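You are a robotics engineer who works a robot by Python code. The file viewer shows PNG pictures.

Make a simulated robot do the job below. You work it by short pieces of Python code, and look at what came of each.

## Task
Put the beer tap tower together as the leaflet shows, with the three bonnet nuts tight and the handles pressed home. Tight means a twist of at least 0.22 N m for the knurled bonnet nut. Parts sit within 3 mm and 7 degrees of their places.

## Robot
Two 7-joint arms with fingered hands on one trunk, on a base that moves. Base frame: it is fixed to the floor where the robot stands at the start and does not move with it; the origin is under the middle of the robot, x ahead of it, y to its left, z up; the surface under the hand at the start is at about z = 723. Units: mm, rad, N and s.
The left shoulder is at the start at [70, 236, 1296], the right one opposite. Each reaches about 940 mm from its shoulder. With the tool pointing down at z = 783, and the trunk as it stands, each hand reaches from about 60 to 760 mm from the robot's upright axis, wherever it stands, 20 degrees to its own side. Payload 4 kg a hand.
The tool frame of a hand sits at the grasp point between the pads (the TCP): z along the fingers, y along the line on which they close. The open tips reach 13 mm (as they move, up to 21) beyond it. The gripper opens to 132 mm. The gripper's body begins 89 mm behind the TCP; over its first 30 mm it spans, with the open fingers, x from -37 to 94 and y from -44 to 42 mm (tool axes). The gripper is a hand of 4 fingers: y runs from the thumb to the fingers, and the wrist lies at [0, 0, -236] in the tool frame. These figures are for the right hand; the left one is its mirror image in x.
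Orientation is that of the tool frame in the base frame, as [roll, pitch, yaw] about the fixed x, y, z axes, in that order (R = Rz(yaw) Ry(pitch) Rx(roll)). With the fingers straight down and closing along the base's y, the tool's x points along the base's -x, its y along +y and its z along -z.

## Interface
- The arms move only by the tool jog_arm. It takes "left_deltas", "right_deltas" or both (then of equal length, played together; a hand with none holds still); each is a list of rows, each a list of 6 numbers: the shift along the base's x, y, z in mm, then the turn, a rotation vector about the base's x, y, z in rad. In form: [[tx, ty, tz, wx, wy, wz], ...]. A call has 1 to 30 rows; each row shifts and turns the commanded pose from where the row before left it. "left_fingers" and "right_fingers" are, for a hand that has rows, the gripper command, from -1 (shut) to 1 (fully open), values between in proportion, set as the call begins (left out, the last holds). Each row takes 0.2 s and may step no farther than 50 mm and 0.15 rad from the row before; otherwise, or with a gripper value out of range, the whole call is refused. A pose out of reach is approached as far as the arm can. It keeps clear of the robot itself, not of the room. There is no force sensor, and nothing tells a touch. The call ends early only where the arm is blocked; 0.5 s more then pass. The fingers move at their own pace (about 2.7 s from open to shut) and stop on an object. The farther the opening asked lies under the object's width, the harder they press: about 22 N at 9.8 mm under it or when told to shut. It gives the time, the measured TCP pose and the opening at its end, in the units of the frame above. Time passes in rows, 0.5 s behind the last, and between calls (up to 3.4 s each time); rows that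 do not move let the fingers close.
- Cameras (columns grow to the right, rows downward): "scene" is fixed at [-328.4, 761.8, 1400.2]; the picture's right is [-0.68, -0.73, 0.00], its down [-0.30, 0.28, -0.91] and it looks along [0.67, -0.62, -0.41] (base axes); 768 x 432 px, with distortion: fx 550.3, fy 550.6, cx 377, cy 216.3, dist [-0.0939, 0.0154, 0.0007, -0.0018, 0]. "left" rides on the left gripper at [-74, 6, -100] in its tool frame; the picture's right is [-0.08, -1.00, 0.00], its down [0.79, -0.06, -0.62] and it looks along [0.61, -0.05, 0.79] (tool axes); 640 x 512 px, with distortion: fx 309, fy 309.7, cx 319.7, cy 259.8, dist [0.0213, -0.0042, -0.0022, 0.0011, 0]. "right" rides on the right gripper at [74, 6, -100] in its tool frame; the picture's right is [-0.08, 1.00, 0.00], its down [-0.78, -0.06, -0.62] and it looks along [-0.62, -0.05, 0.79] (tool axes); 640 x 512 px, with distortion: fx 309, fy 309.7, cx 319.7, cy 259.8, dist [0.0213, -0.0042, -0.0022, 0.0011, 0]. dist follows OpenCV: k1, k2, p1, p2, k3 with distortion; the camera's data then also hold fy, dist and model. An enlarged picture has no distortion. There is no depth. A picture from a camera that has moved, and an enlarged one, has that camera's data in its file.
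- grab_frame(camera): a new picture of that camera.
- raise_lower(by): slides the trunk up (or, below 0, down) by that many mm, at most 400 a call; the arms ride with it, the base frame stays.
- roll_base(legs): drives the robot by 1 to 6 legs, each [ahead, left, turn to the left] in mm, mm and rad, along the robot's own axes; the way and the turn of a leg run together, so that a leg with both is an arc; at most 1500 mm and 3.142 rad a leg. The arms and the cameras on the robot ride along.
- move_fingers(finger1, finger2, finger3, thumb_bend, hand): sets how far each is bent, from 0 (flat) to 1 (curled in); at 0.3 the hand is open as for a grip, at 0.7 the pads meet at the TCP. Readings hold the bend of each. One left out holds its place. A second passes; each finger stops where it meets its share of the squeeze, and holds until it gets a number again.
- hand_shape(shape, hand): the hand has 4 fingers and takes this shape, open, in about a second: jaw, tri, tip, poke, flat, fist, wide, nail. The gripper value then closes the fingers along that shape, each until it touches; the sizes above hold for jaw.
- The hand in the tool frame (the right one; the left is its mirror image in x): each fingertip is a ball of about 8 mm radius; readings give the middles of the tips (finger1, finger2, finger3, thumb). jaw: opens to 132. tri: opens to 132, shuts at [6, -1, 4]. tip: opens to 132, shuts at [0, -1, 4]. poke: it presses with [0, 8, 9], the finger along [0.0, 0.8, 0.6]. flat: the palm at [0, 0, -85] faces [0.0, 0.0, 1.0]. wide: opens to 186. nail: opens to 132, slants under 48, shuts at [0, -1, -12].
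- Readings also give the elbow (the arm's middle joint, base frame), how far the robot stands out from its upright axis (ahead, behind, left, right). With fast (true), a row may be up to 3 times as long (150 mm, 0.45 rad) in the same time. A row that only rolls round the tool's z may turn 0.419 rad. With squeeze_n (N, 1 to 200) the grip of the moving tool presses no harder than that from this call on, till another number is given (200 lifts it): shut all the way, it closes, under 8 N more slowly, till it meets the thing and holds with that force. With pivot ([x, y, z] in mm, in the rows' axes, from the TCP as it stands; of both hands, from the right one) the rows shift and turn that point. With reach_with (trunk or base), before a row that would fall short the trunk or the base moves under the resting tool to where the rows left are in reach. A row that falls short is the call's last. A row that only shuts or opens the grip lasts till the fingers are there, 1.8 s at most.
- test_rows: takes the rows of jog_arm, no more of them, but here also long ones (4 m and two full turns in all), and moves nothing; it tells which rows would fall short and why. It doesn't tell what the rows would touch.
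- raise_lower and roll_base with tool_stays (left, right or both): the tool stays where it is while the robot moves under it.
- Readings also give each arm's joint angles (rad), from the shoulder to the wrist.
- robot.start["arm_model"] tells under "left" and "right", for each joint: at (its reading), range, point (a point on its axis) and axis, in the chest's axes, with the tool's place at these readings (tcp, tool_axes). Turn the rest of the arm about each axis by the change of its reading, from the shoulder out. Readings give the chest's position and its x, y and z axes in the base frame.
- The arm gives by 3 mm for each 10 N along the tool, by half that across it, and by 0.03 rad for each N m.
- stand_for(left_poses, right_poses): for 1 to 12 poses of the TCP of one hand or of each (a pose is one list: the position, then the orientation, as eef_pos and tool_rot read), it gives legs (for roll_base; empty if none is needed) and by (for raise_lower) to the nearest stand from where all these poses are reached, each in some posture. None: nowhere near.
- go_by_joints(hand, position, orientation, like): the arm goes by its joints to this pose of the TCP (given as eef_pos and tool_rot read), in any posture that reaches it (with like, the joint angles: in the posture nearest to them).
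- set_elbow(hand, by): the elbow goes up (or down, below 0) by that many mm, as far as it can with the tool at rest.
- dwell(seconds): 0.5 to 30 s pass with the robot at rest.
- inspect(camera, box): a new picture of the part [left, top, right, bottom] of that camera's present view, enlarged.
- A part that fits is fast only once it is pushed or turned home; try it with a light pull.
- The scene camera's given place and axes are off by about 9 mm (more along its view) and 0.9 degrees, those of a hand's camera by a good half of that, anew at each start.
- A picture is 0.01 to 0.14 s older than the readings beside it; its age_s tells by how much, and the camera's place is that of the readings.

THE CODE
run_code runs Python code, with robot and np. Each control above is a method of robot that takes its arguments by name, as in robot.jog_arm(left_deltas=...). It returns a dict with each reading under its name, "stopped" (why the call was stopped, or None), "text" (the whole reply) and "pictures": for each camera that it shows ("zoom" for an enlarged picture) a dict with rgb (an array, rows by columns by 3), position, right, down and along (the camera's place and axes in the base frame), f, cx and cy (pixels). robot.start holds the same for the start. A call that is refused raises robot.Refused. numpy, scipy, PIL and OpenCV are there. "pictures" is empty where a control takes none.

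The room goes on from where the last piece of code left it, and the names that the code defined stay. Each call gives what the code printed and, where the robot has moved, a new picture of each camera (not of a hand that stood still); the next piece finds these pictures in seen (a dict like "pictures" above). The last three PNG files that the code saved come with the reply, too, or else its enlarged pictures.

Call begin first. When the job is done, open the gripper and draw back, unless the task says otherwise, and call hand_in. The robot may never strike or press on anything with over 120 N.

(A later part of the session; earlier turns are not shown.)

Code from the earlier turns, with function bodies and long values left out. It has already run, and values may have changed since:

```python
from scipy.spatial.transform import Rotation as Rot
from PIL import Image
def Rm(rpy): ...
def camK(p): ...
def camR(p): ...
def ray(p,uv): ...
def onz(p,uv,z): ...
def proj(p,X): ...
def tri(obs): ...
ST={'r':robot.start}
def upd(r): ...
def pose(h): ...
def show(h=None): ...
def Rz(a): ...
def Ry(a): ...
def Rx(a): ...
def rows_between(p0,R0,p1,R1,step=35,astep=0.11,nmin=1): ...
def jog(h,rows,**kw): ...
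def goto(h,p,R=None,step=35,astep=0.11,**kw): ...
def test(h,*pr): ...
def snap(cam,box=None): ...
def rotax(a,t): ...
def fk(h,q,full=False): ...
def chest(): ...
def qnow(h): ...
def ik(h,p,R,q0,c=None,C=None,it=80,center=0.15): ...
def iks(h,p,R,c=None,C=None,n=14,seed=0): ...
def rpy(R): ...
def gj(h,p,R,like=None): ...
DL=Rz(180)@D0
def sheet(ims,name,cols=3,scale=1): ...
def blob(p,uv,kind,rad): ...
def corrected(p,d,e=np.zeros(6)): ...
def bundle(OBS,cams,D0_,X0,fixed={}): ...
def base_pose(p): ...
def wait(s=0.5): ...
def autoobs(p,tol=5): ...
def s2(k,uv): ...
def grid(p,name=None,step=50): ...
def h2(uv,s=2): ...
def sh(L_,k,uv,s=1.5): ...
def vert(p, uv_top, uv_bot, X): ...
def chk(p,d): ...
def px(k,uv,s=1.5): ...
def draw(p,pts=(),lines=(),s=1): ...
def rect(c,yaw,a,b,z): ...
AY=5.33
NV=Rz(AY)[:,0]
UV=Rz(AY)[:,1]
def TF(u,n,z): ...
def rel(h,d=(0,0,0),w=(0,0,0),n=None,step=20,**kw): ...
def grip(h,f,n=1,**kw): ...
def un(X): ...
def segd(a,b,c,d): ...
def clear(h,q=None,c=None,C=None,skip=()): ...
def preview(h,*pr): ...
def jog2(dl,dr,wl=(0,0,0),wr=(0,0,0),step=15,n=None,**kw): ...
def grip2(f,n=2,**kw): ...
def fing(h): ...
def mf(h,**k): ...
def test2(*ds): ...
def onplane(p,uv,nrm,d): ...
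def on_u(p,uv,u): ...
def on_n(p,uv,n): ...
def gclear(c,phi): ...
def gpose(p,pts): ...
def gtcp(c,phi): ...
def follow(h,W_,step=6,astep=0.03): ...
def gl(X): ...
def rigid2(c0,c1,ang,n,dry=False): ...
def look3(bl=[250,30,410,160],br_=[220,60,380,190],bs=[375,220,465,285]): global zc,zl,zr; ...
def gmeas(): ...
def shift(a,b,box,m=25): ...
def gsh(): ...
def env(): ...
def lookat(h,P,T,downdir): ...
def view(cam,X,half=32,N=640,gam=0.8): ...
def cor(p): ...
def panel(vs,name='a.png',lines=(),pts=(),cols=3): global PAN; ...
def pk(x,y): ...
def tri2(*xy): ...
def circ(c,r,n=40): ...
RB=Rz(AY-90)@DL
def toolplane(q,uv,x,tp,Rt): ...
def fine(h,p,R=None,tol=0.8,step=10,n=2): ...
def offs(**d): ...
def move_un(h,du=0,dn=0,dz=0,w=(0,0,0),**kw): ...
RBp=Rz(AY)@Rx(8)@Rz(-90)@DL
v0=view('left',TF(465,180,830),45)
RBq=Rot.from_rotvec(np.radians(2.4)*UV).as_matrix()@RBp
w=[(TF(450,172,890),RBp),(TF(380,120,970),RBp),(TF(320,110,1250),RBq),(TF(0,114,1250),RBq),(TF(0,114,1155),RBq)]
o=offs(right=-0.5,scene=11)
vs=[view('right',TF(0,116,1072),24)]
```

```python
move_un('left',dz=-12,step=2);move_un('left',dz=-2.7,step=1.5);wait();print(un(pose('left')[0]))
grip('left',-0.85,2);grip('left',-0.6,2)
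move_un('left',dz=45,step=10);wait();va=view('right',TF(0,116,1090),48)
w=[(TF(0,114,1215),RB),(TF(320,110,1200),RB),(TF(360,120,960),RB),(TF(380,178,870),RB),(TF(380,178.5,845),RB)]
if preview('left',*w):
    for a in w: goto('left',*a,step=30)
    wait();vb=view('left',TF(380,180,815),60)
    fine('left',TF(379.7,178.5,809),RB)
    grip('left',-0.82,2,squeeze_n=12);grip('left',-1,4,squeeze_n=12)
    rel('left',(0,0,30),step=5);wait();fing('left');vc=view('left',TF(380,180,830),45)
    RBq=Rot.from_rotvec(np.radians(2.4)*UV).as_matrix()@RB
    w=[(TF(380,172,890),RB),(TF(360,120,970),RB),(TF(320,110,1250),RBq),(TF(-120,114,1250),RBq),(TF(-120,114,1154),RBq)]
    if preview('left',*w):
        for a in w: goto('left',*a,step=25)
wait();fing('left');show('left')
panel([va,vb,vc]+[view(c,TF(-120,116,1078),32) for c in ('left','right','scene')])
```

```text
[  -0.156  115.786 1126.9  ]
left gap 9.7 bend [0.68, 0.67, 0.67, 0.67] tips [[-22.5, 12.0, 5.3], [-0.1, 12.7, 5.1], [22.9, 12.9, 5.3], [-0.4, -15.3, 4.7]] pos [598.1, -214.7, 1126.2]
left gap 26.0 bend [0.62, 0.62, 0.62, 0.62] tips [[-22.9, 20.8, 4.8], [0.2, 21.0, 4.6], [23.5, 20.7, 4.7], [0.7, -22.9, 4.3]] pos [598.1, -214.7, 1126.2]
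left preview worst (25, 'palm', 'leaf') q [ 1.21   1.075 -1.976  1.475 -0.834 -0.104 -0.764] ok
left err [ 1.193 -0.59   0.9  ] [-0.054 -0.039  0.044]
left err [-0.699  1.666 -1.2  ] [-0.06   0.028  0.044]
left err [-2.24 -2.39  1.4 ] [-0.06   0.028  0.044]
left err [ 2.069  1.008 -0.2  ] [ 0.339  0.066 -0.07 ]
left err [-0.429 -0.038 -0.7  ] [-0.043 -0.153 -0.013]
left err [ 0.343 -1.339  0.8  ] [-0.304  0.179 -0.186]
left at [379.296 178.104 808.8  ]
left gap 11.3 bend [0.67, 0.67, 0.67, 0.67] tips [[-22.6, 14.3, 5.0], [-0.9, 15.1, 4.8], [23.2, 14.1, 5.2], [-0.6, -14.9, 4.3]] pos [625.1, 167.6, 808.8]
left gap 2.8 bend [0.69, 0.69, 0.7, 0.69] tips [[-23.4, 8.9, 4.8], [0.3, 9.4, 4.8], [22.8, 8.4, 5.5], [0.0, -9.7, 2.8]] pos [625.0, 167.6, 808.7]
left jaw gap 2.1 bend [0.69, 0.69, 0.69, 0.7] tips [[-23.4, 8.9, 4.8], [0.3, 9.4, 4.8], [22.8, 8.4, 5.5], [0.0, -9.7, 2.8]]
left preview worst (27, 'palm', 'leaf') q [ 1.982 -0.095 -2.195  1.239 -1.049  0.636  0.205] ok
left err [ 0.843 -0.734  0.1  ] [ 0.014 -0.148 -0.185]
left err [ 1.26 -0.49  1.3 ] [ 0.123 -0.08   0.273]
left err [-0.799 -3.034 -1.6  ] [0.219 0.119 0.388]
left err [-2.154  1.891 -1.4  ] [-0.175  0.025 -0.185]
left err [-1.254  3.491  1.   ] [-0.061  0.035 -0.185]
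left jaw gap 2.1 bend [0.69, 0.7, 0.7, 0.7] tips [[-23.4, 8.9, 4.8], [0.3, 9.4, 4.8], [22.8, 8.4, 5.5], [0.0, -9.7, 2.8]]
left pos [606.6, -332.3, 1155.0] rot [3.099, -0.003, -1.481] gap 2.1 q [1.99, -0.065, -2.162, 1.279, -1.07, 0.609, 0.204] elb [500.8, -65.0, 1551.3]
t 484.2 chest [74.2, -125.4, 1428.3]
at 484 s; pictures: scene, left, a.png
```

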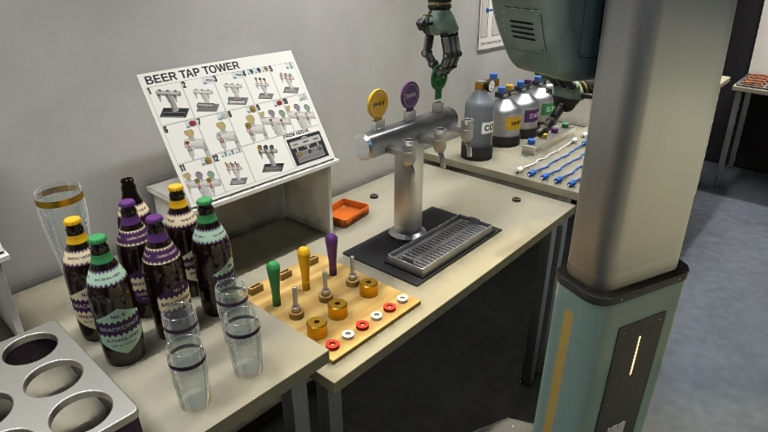

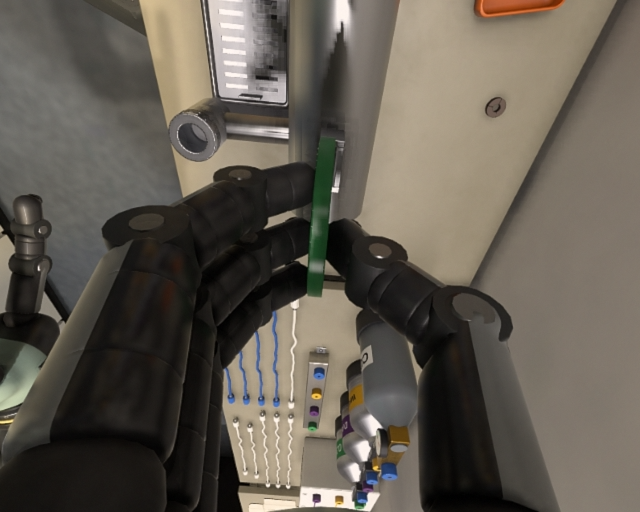

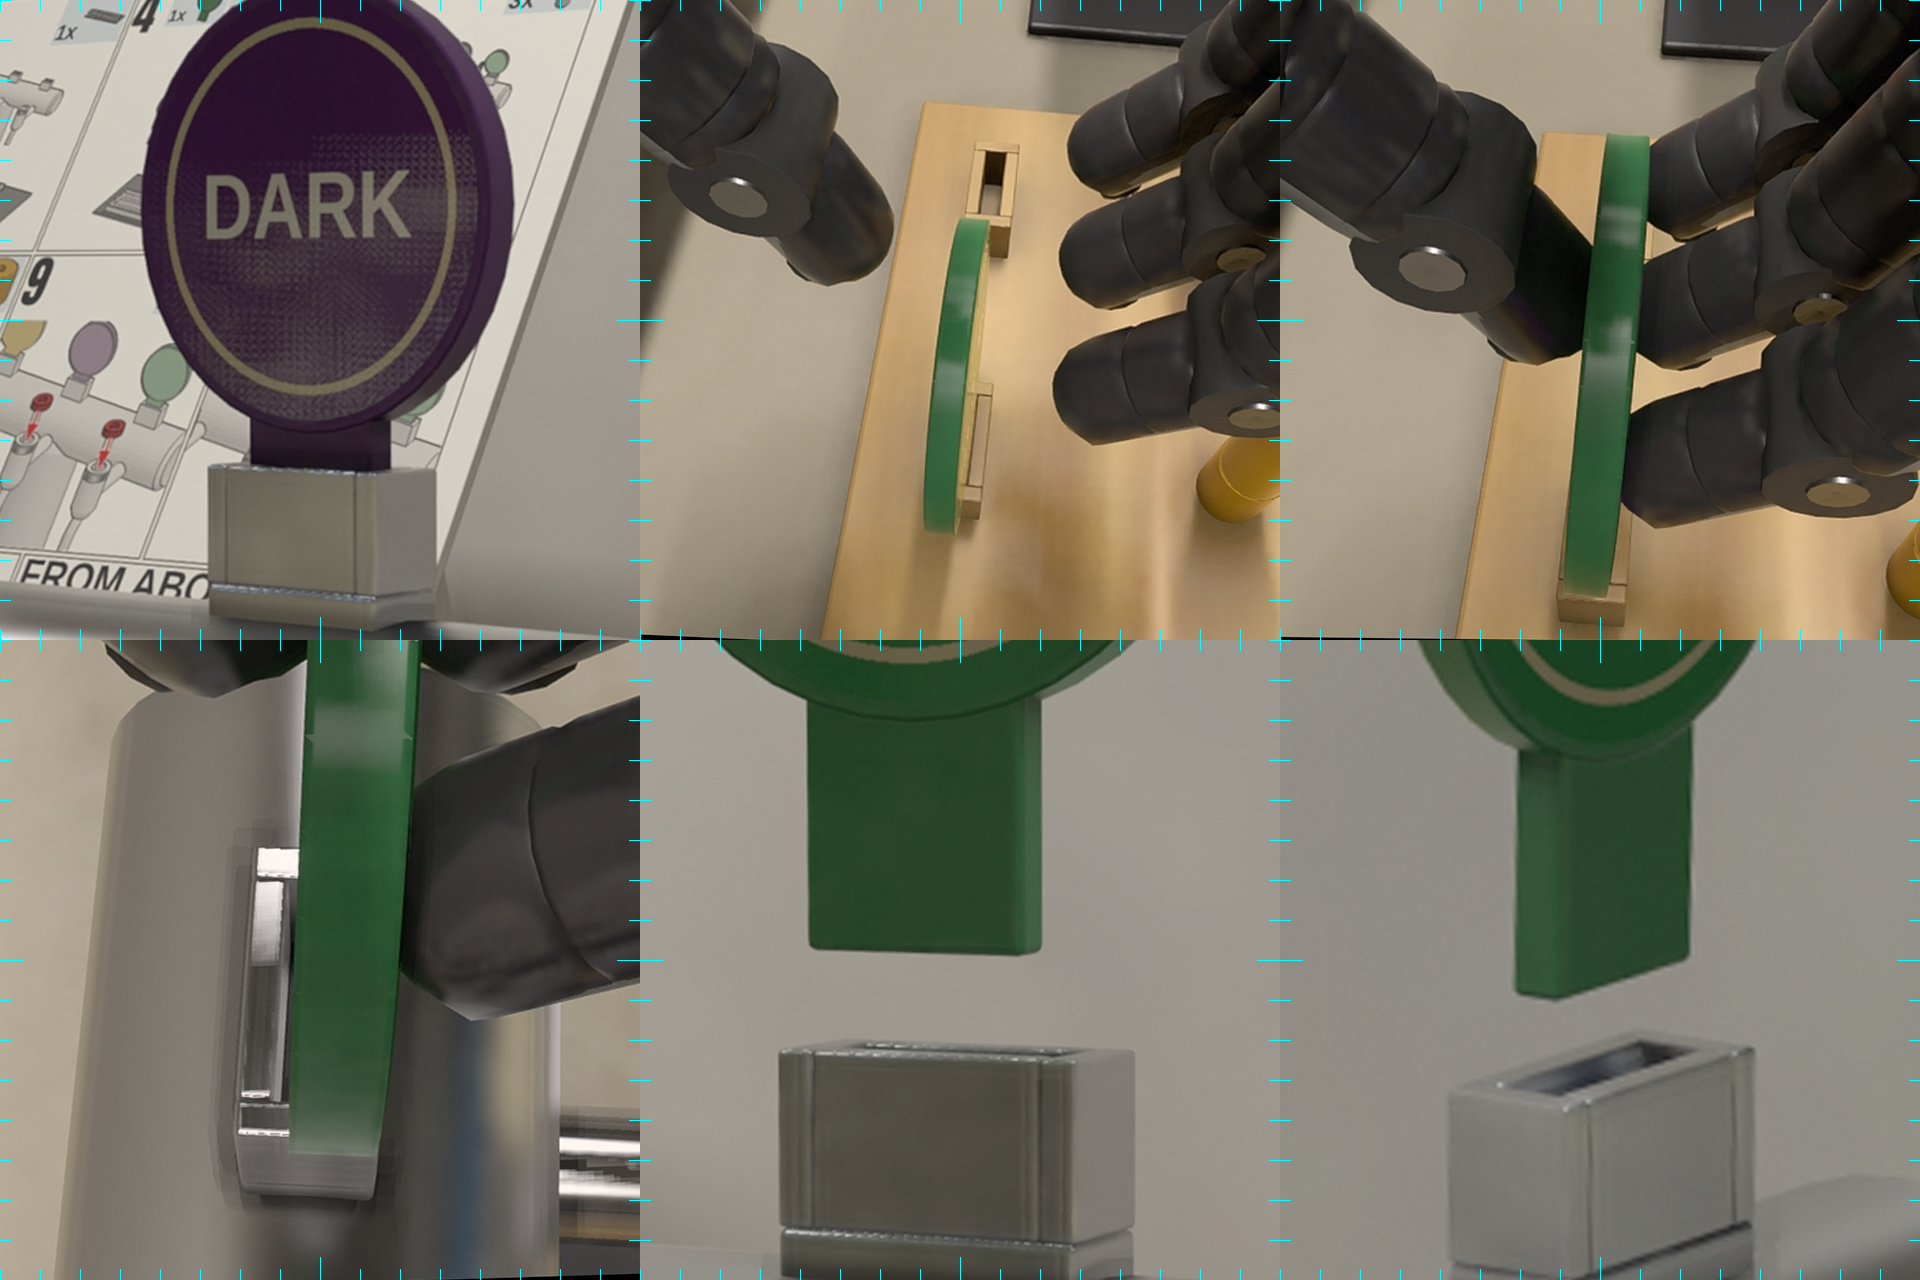

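```python
o=offs(right=-31.5,scene=0)
move_un('left',-o[0],-o[1],-7,n=3);wait();print(un(pose('left')[0]))
panel([view(c,TF(-120,116,1072),24) for c in ('left','right','scene')])
```

```text
offset u,n [ 3.868 -2.739] res [ 0. -0.]
[-123.197  116.962 1148.8  ]
at 486 s; pictures: scene, left, a.png
```

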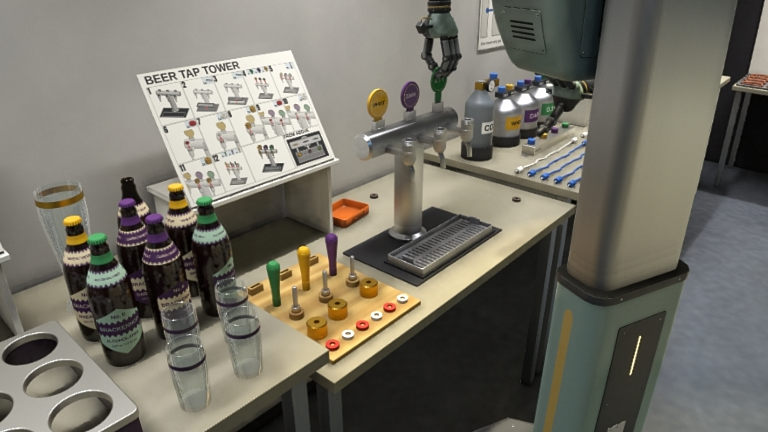

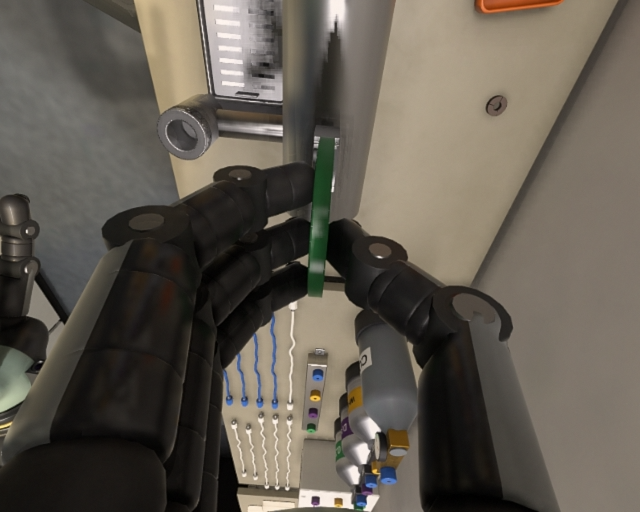

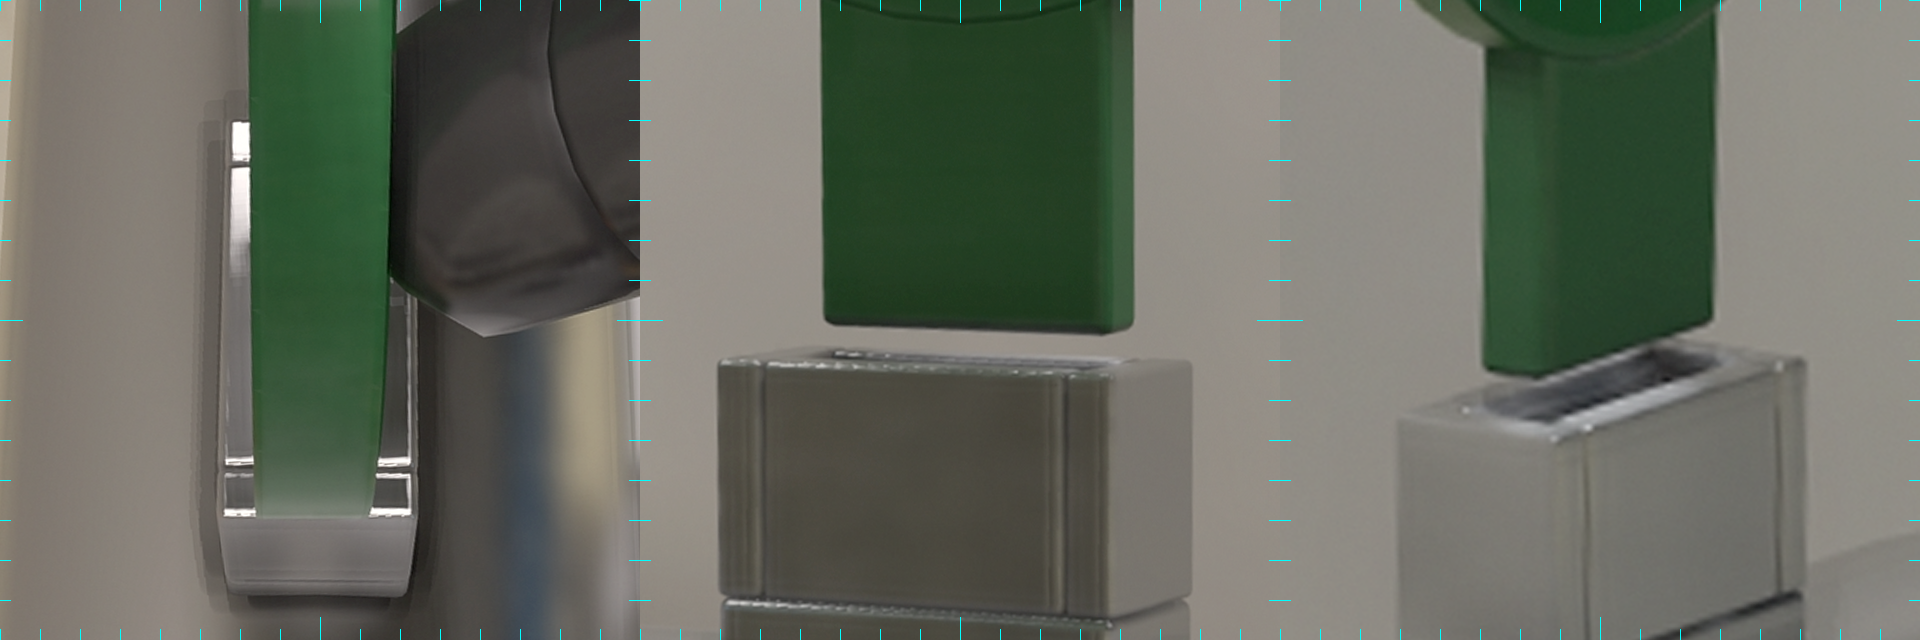

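```python
o=offs(right=24,scene=-4)
move_un('left',-o[0],-o[1],0,n=2);wait();print(un(pose('left')[0]))
panel([view(c,TF(-120,116,1072),24) for c in ('left','right','scene')])
```

```text
offset u,n [-1.355  1.327] res [0. 0.]
[-121.942  114.267 1148.3  ]
at 487 s; pictures: scene, a.png
```

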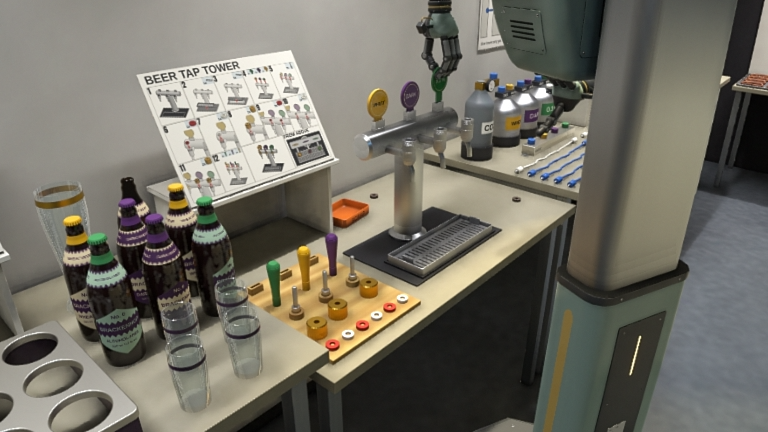

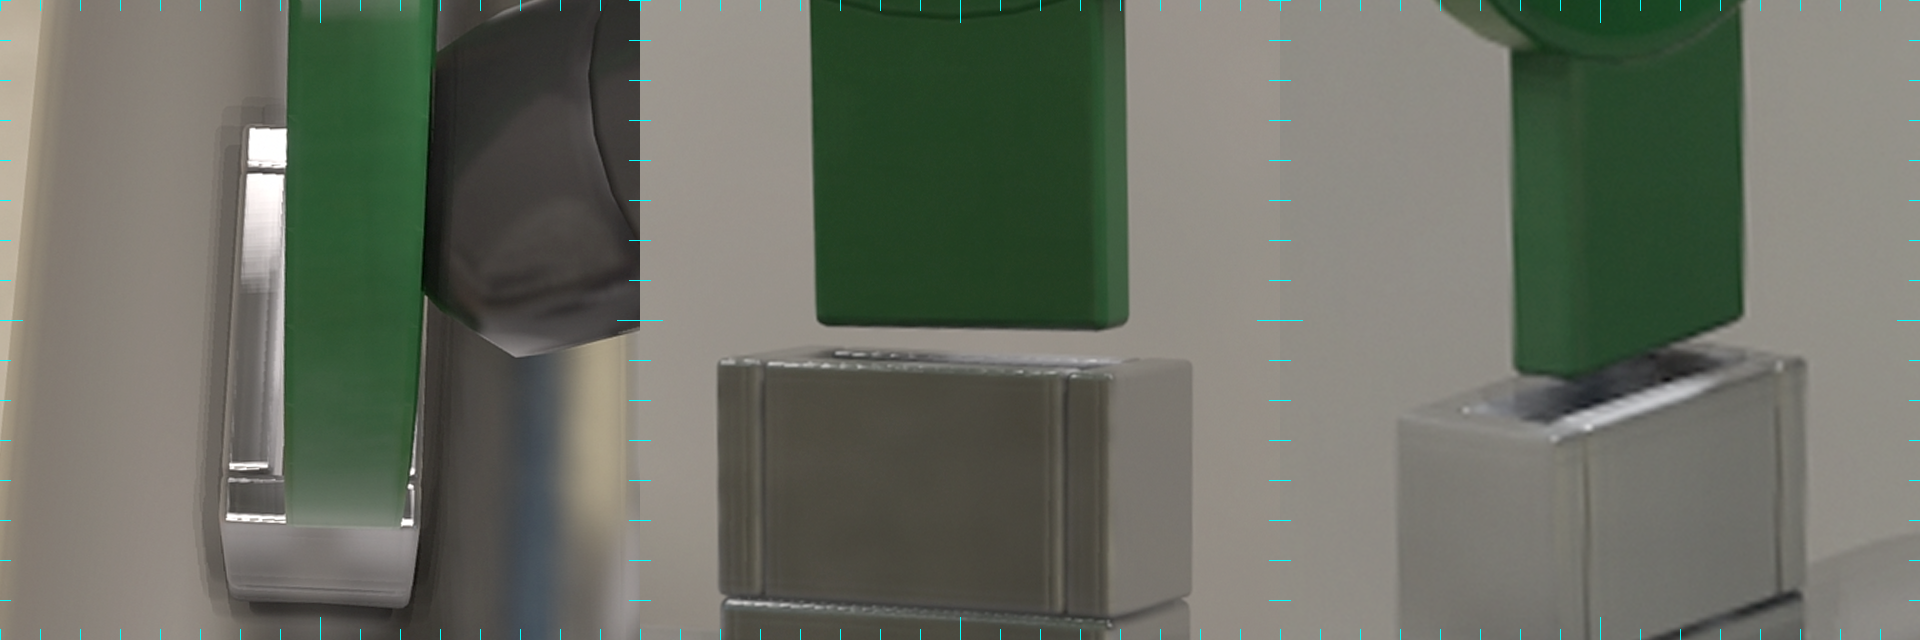

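```python
def edges(v,mask,y0,y1):
    m=mask(v['rgb'].astype(float))[y0:y1].mean(0);idx=np.where(m>0.5)[0]
    return idx[0],idx[-1]+1
gm=lambda im:(im[...,1]-im[...,0]>12)*1.0
def tabpos():
    A=[];b=[];zz=[];tl=[]
    for c,ref in (('right',315),('scene',322)):
        v=view(c,TF(-120,116,1072),24);m=gm(v['rgb'].astype(float));yb=np.where(m[:,300:340].mean(1)>0.5)[0][-1]
        l,r=edges(v,gm,yb-70,yb-45);A.append([v['right']@UV,v['right']@NV]);b.append(((l+r)/2-ref)/v['s']);zz.append((320-yb)/v['s'])
    return np.r_[np.linalg.solve(np.array(A),np.array(b)),zz[0]]
move_un('left',dz=5,n=2);wait();p0=tabpos();print(p0)
for d in [(0,0,0),(0,0,0),(1,0,0),(1,0,0),(1,0,0),(-1,0,0),(-1,0,0),(0,1,0),(0,1,0),(0,-1,0),(0,-1,0),(0.3,0,0),(0.3,0,0),(0.3,0,0),(0,0,-1),(0,0,-1),(0,0,1),(0,0,1)]:
    r0=un(pose('left')[0]);R0=pose('left')[1];move_un('left',*d,n=1);wait();p1=tabpos()
    print(d,'seen',p1-p0,'abs',p1,'read',un(pose('left')[0])-r0,np.degrees(Rot.from_matrix(pose('left')[1]@R0.T).as_rotvec()).round(2));p0=p1
Image.fromarray(np.zeros((8,8,3),np.uint8)).save('a.png')
```

```text
[-0.214 -0.952  5.55 ]
(0, 0, 0) seen [-0.017 -0.034 -0.15 ] abs [-0.23  -0.986  5.4  ] read [ 0.   0.  -0.1] [ 0.05  0.12 -0.11]
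(0, 0, 0) seen [0.017 0.034 0.075] abs [-0.214 -0.951  5.475] read [0.  0.  0.1] [-0.11 -0.07  0.  ]
(1, 0, 0) seen [ 0.789 -0.007 -0.075] abs [ 0.575 -0.959  5.4  ] read [ 1.164  1.515 -2.2  ] [0. 0. 0.]
(1, 0, 0) seen [1.337 0.432 0.   ] abs [ 1.913 -0.527  5.4  ] read [ 1.179 -0.794  0.1  ] [0.1  0.12 0.06]
(1, 0, 0) seen [ 1.13  -0.249  0.15 ] abs [ 3.043 -0.776  5.55 ] read [-0.883  1.926  1.2  ] [ 0.02 -0.23  0.  ]
(-1, 0, 0) seen [-1.054  0.149  0.   ] abs [ 1.989 -0.627  5.55 ] read [ 0.702 -2.144 -0.9  ] [-0.08  0.22 -0.06]
(-1, 0, 0) seen [-1.18   0.146  0.   ] abs [ 0.809 -0.481  5.55 ] read [-1.723  1.245  0.4  ] [ 0.01 -0.11  0.11]
(0, 1, 0) seen [-0.497  0.949  0.075] abs [0.312 0.468 5.625] read [ 0.424  0.843 -0.8  ] [ 0.05  0.06 -0.11]
(0, 1, 0) seen [ 1.127  0.856 -0.15 ] abs [1.439 1.325 5.475] read [ 0.218 -0.181  0.7  ] [ 0.02 -0.17  0.  ]
(0, -1, 0) seen [-0.422 -0.437  0.   ] abs [1.017 0.888 5.475] read [-0.834  0.324 -0.3  ] [0. 0. 0.]
(0, -1, 0) seen [ 0.337 -1.02   0.075] abs [ 1.354 -0.132  5.55 ] read [ 1.44  -0.368  0.6  ] [0. 0. 0.]
(0.3, 0, 0) seen [-0.019 -0.124 -0.075] abs [ 1.335 -0.256  5.475] read [-0.09  -0.109  0.   ] [0. 0. 0.]
(0.3, 0, 0) seen [-0.062  0.044  0.   ] abs [ 1.273 -0.212  5.475] read [0.1   0.009 0.   ] [0. 0. 0.]
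(0.3, 0, 0) seen [0. 0. 0.] abs [ 1.273 -0.212  5.475] read [0. 0. 0.] [0. 0. 0.]
(0, 0, -1) seen [-0.005 -0.181 -0.975] abs [ 1.269 -0.393  4.5  ] read [-0.486 -1.251 -0.9  ] [0. 0. 0.]
(0, 0, -1) seen [-0.117 -0.239 -0.975] abs [ 1.152 -0.632  3.525] read [-0.155  0.588 -0.9  ] [0. 0. 0.]
(0, 0, 1) seen [0.326 0.412 1.125] abs [ 1.478 -0.22   4.65 ] read [-0.224 -0.824 -0.6  ] [0. 0. 0.]
(0, 0, 1) seen [ 0.411 -0.612  0.375] abs [ 1.889 -0.832  5.025] read [ 0.924 -0.215  1.8  ] [0. 0. 0.]
at 507 s; pictures: scene, left, a.png
```

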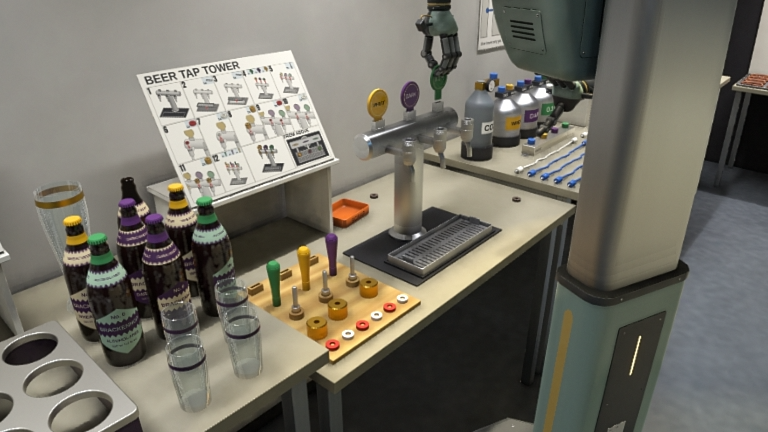

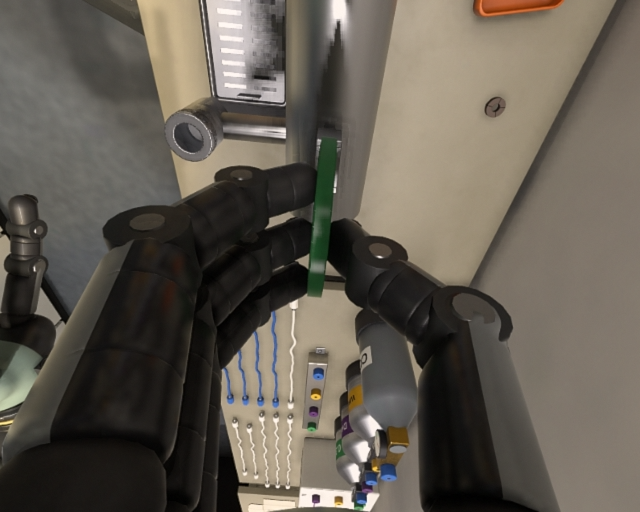

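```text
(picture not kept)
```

```python
def servo(h,meas,zend,dz=1.5,tol=0.35,nmax=14,gain=0.9):
    for i in range(nmax):
        m=meas();e=np.hypot(m[0],m[1]);print('  servo',np.round(m,2))
        if m[2]<=zend+0.4 and e<tol: return True
        s=-min(dz,max(0,m[2]-zend))
        lat=-gain*np.array(m[:2]) if e>tol*0.7 else np.zeros(2)
        move_un(h,lat[0],lat[1],s,n=1)
    return False
if servo('left',tabpos,-1.8,tol=0.45):
    for k in range(4): move_un('left',dz=-1.2,n=1)
wait();print(un(pose('left')[0]))
panel([view(c,TF(-120,116,1072),24) for c in ('left','right','scene')])
```

```text
servo [ 1.89 -0.83  5.1 ]
  servo [-0.13 -0.18  4.05]
  servo [ 0.27 -0.05  1.88]
  servo [0.58 0.51 0.75]
  servo [-0.56 -0.47 -0.52]
  servo [-0.33 -0.09 -1.58]
[-121.655  115.499 1141.8  ]
at 511 s; pictures: scene, left, a.png
```

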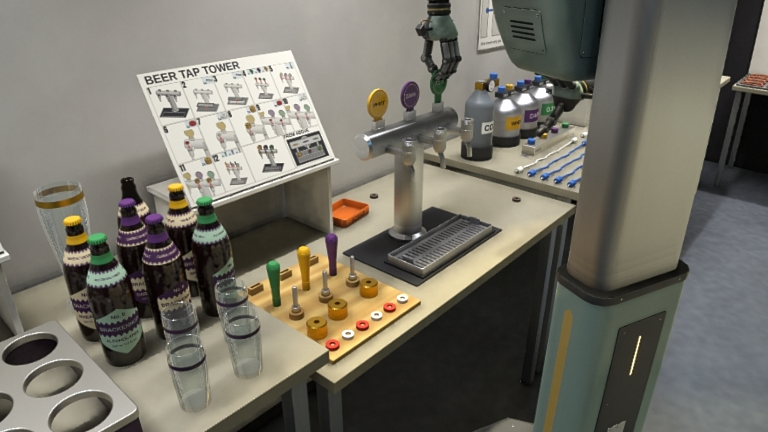

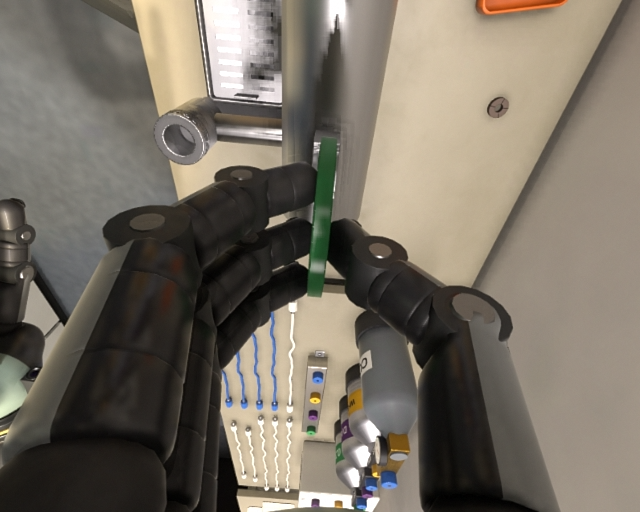

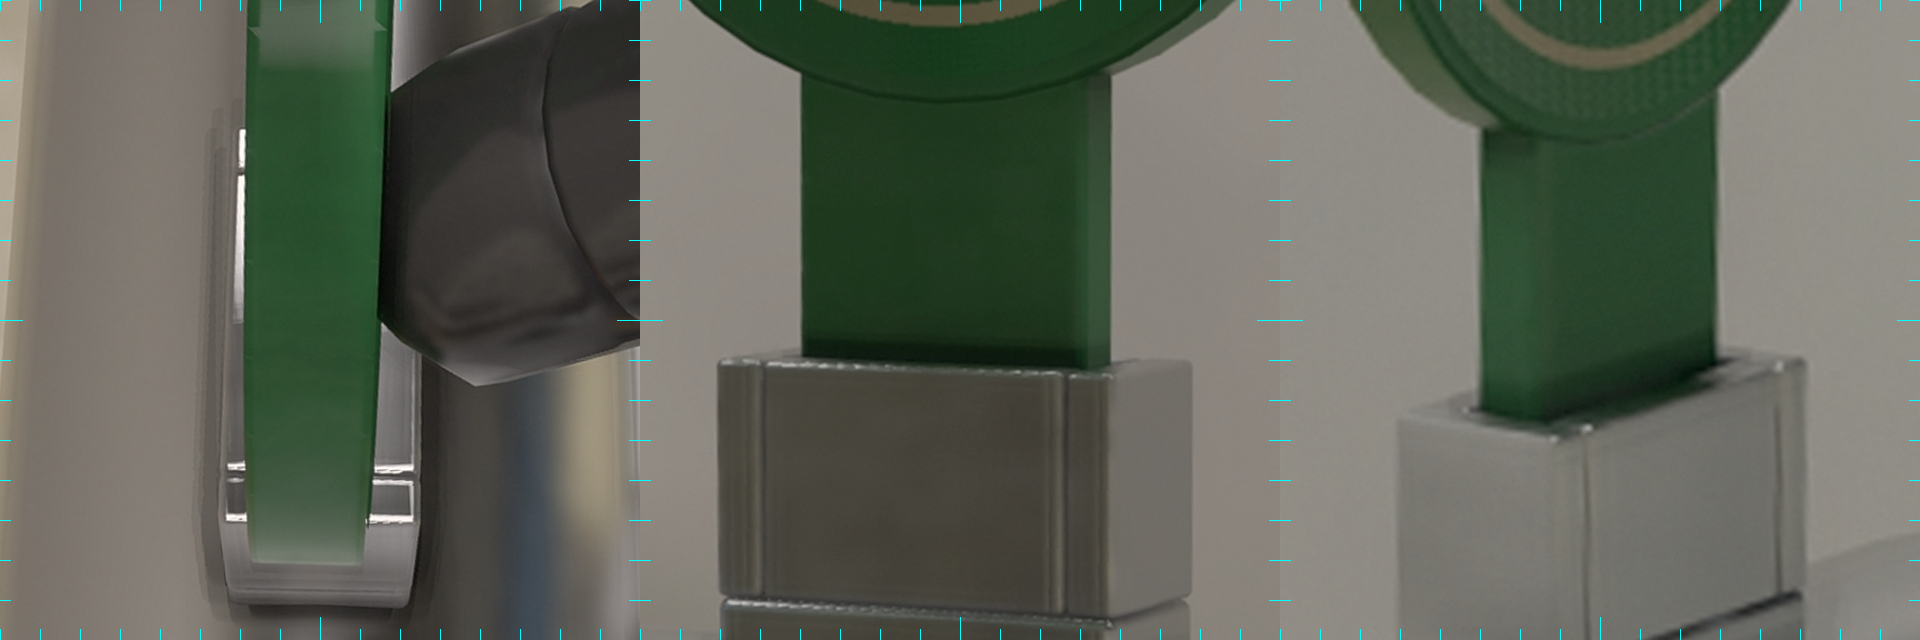

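```python
move_un('left',dz=-13,step=2);move_un('left',dz=-2.7,step=1.5);wait();print(un(pose('left')[0]))
grip('left',-0.85,2);grip('left',-0.6,2)
move_un('left',dz=50,step=10);wait();va=view('right',TF(-120,116,1090),48)
RD=Rz(AY)@DL
w=[(TF(-120,100,1215),RB),(TF(300,60,1200),Rz(AY-30)@DL),(TF(330,20,980),RD),(TF(310,30,880),RD)]
if preview('left',*w):
    for a in w: goto('left',*a,step=30)
upd(robot.hand_shape(shape='tip',hand='left'));grip('left',-0.62,10)
fine('left',TF(294.7,40.4,822),RD);fing('left')
panel([va]+[view(c,TF(294.7,40.4,790),48) for c in ('left','right','scene')]+[view(c,TF(120,21,1030),32) for c in ('right','scene')])
```

```text
[-121.069  116.758 1127.5  ]
left gap 8.2 bend [0.67, 0.67, 0.67, 0.68] tips [[-23.1, 12.9, 5.3], [0.5, 13.5, 5.8], [22.1, 13.1, 4.1], [-0.2, -14.6, 4.0]] pos [611.2, -336.0, 1125.0]
left gap 24.4 bend [0.62, 0.62, 0.62, 0.63] tips [[-22.4, 21.3, 4.9], [0.3, 21.1, 6.9], [22.9, 20.3, 4.7], [-0.6, -23.2, 3.1]] pos [611.1, -336.0, 1125.1]
left preview worst (100, 'palm', 'bar') q [ 1.242  1.138 -2.047  2.037 -0.899 -0.447  1.185] ok
left err [-1.315  2.392  2.8  ] [ 0.185 -0.131  0.273]
left err [ 1.927  1.524 -3.   ] [-0.543 -0.003  0.146]
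left err [-0.059 -2.531  0.2  ] [ 0.521  0.335 -0.232]
left err [-0.574  0.454 -1.2  ] [-0.023 -0.117 -0.173]
left gap 24.6 bend [0.05, 0.62, 0.02, 0.63] tips [[-22.8, 97.9, -8.0], [0.1, 21.0, 4.3], [23.1, 101.3, -10.2], [0.3, -22.1, 4.6]] pos [483.8, 85.4, 879.1]
left err [1.15  0.321 0.9  ] [-0.067  0.339  0.457]
left at [294.932  41.376 823.   ]
left tip gap 24.6 bend [0.05, 0.62, 0.02, 0.63] tips [[-22.8, 97.9, -8.0], [0.1, 21.0, 4.3], [23.1, 101.3, -10.2], [0.3, -22.1, 4.6]]
at 535 s; pictures: scene, left, a.png
```

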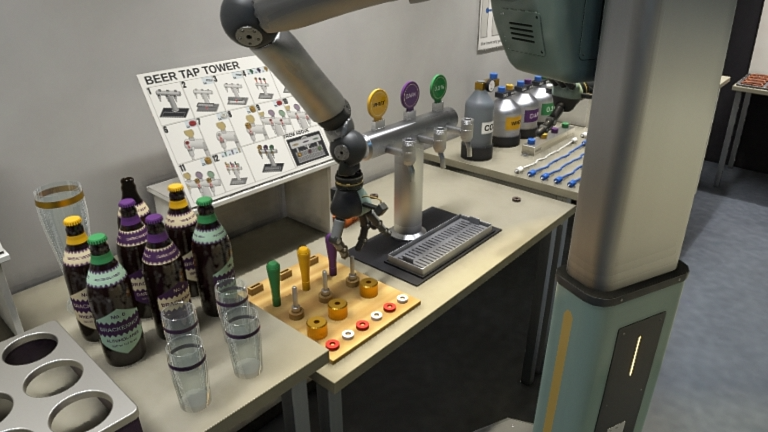

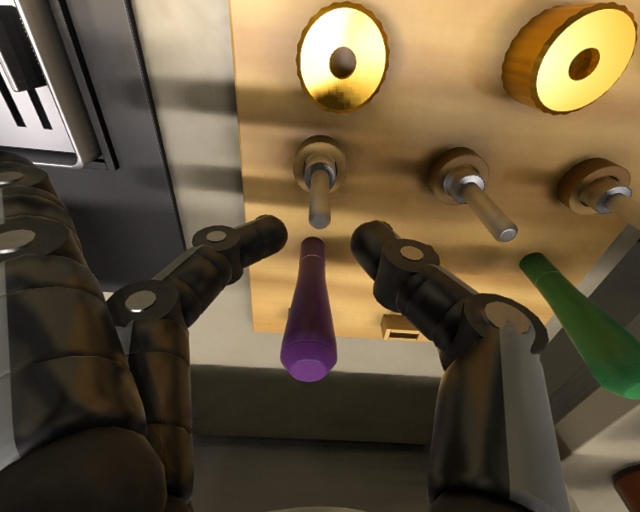

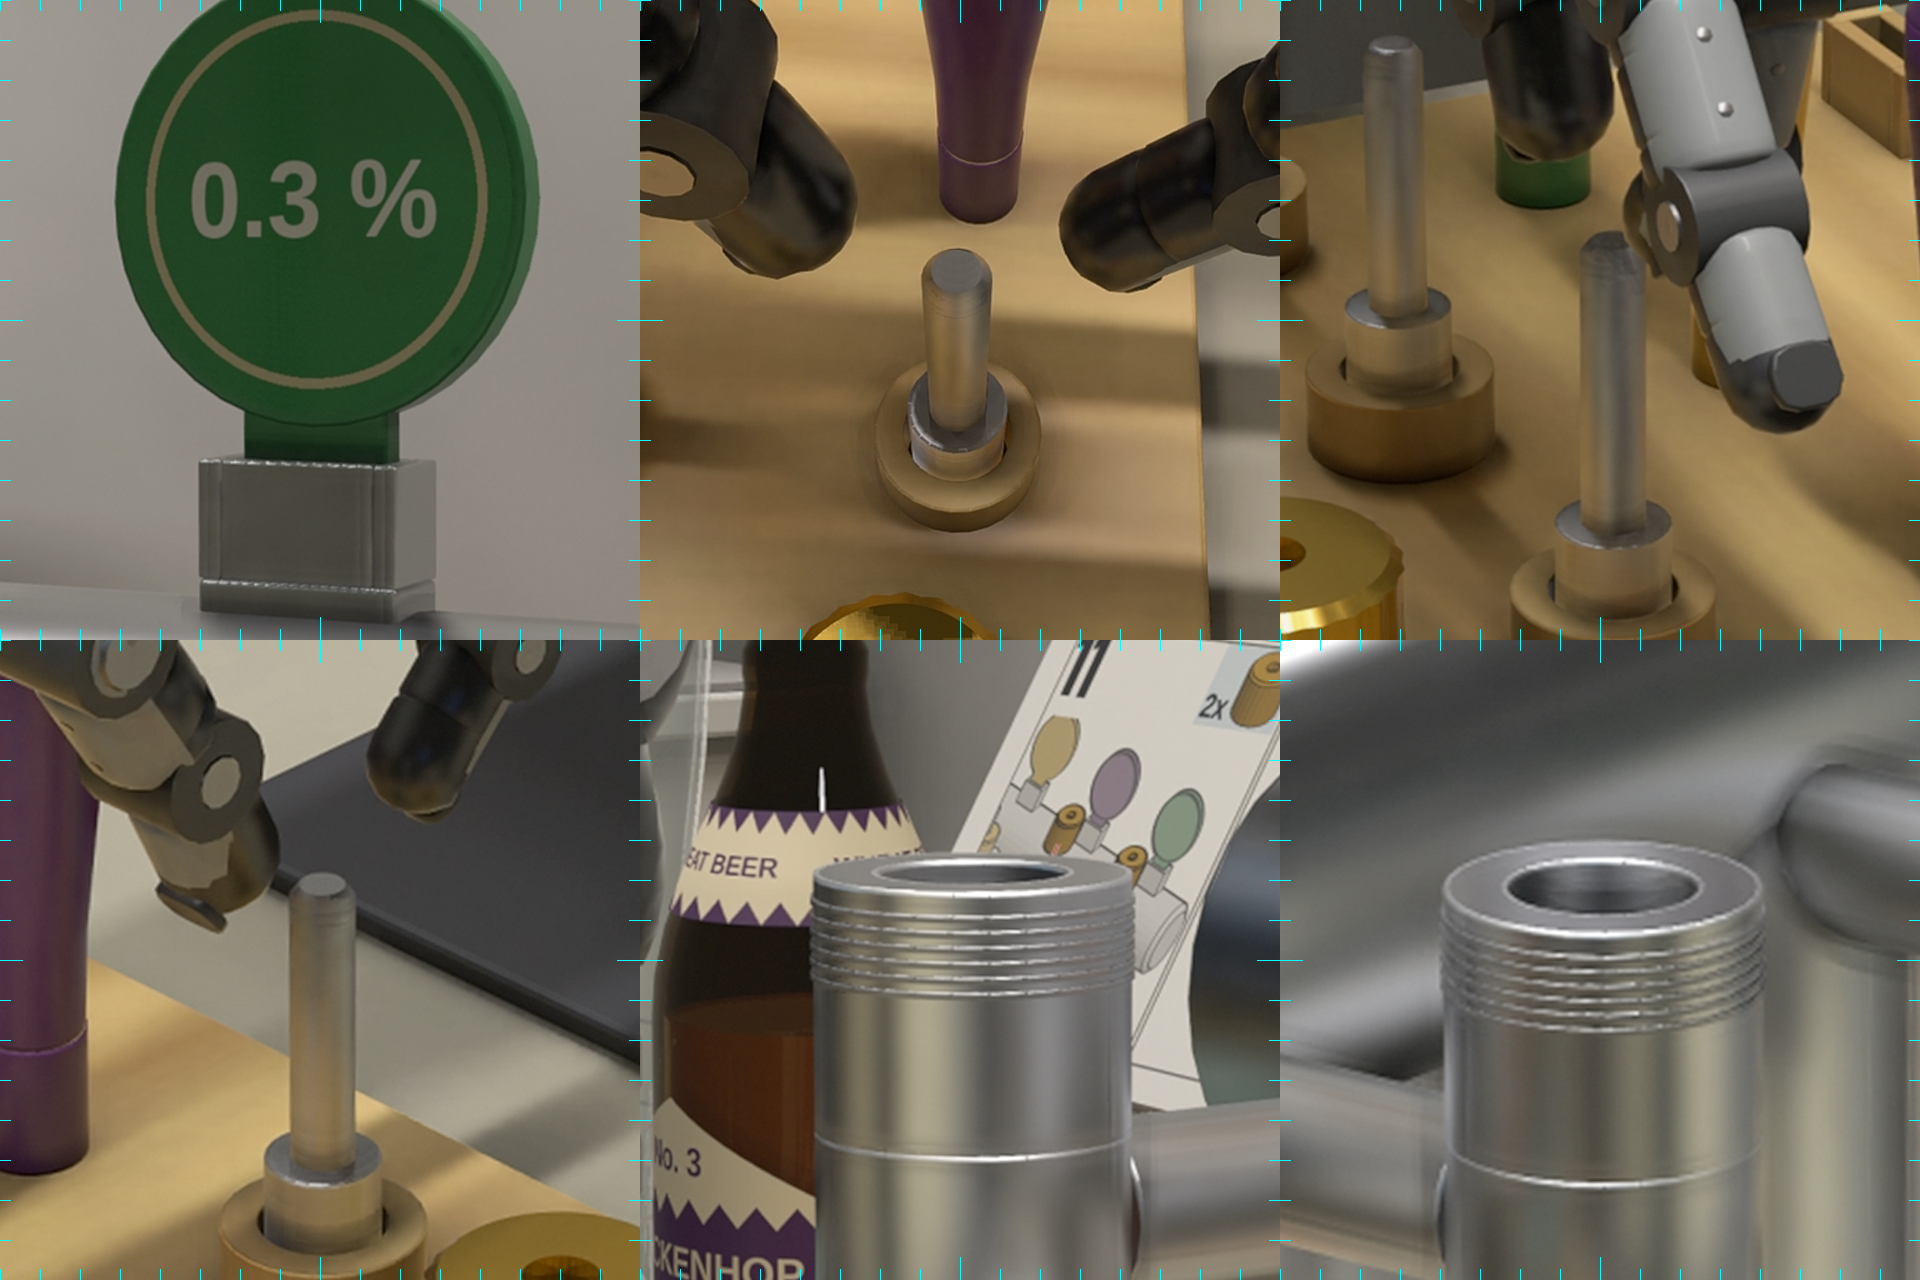

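```python
fine('left',TF(294.5,40.6,797.5),RD)
v0=[view(c,TF(294.7,40.4,790),32) for c in ('left','scene')]
grip('left',-0.78,2,squeeze_n=10);grip('left',-1,4,squeeze_n=10)
v0+=[view('left',TF(294.7,40.4,790),32)]
rel('left',(0,0,24),step=4);wait();fing('left')
panel(v0+[view(c,TF(294.7,40.4,785),48) for c in ('left','right','scene')])
```

```text
left err [ 0.432 -1.398  0.1  ] [-0.013 -0.231 -0.116]
left at [295.159  41.096 799.4  ]
left gap 13.3 bend [0.04, 0.66, 0.01, 0.66] tips [[-23.2, 99.1, -8.5], [0.6, 15.0, 5.1], [22.9, 101.6, -11.7], [0.1, -16.9, 4.4]] pos [496.5, 71.1, 799.4]
left gap 5.2 bend [0.14, 0.69, 0.24, 0.68] tips [[-23.0, 89.3, -1.4], [0.0, 9.8, 4.5], [22.6, 80.9, 3.0], [0.5, -13.1, 3.6]] pos [496.5, 71.0, 799.2]
left tip gap 5.2 bend [0.14, 0.69, 0.27, 0.68] tips [[-23.0, 89.3, -1.4], [0.0, 9.8, 4.5], [23.1, 78.2, 4.5], [1.0, -12.0, 2.6]]
at 544 s; pictures: scene, left, a.png
```

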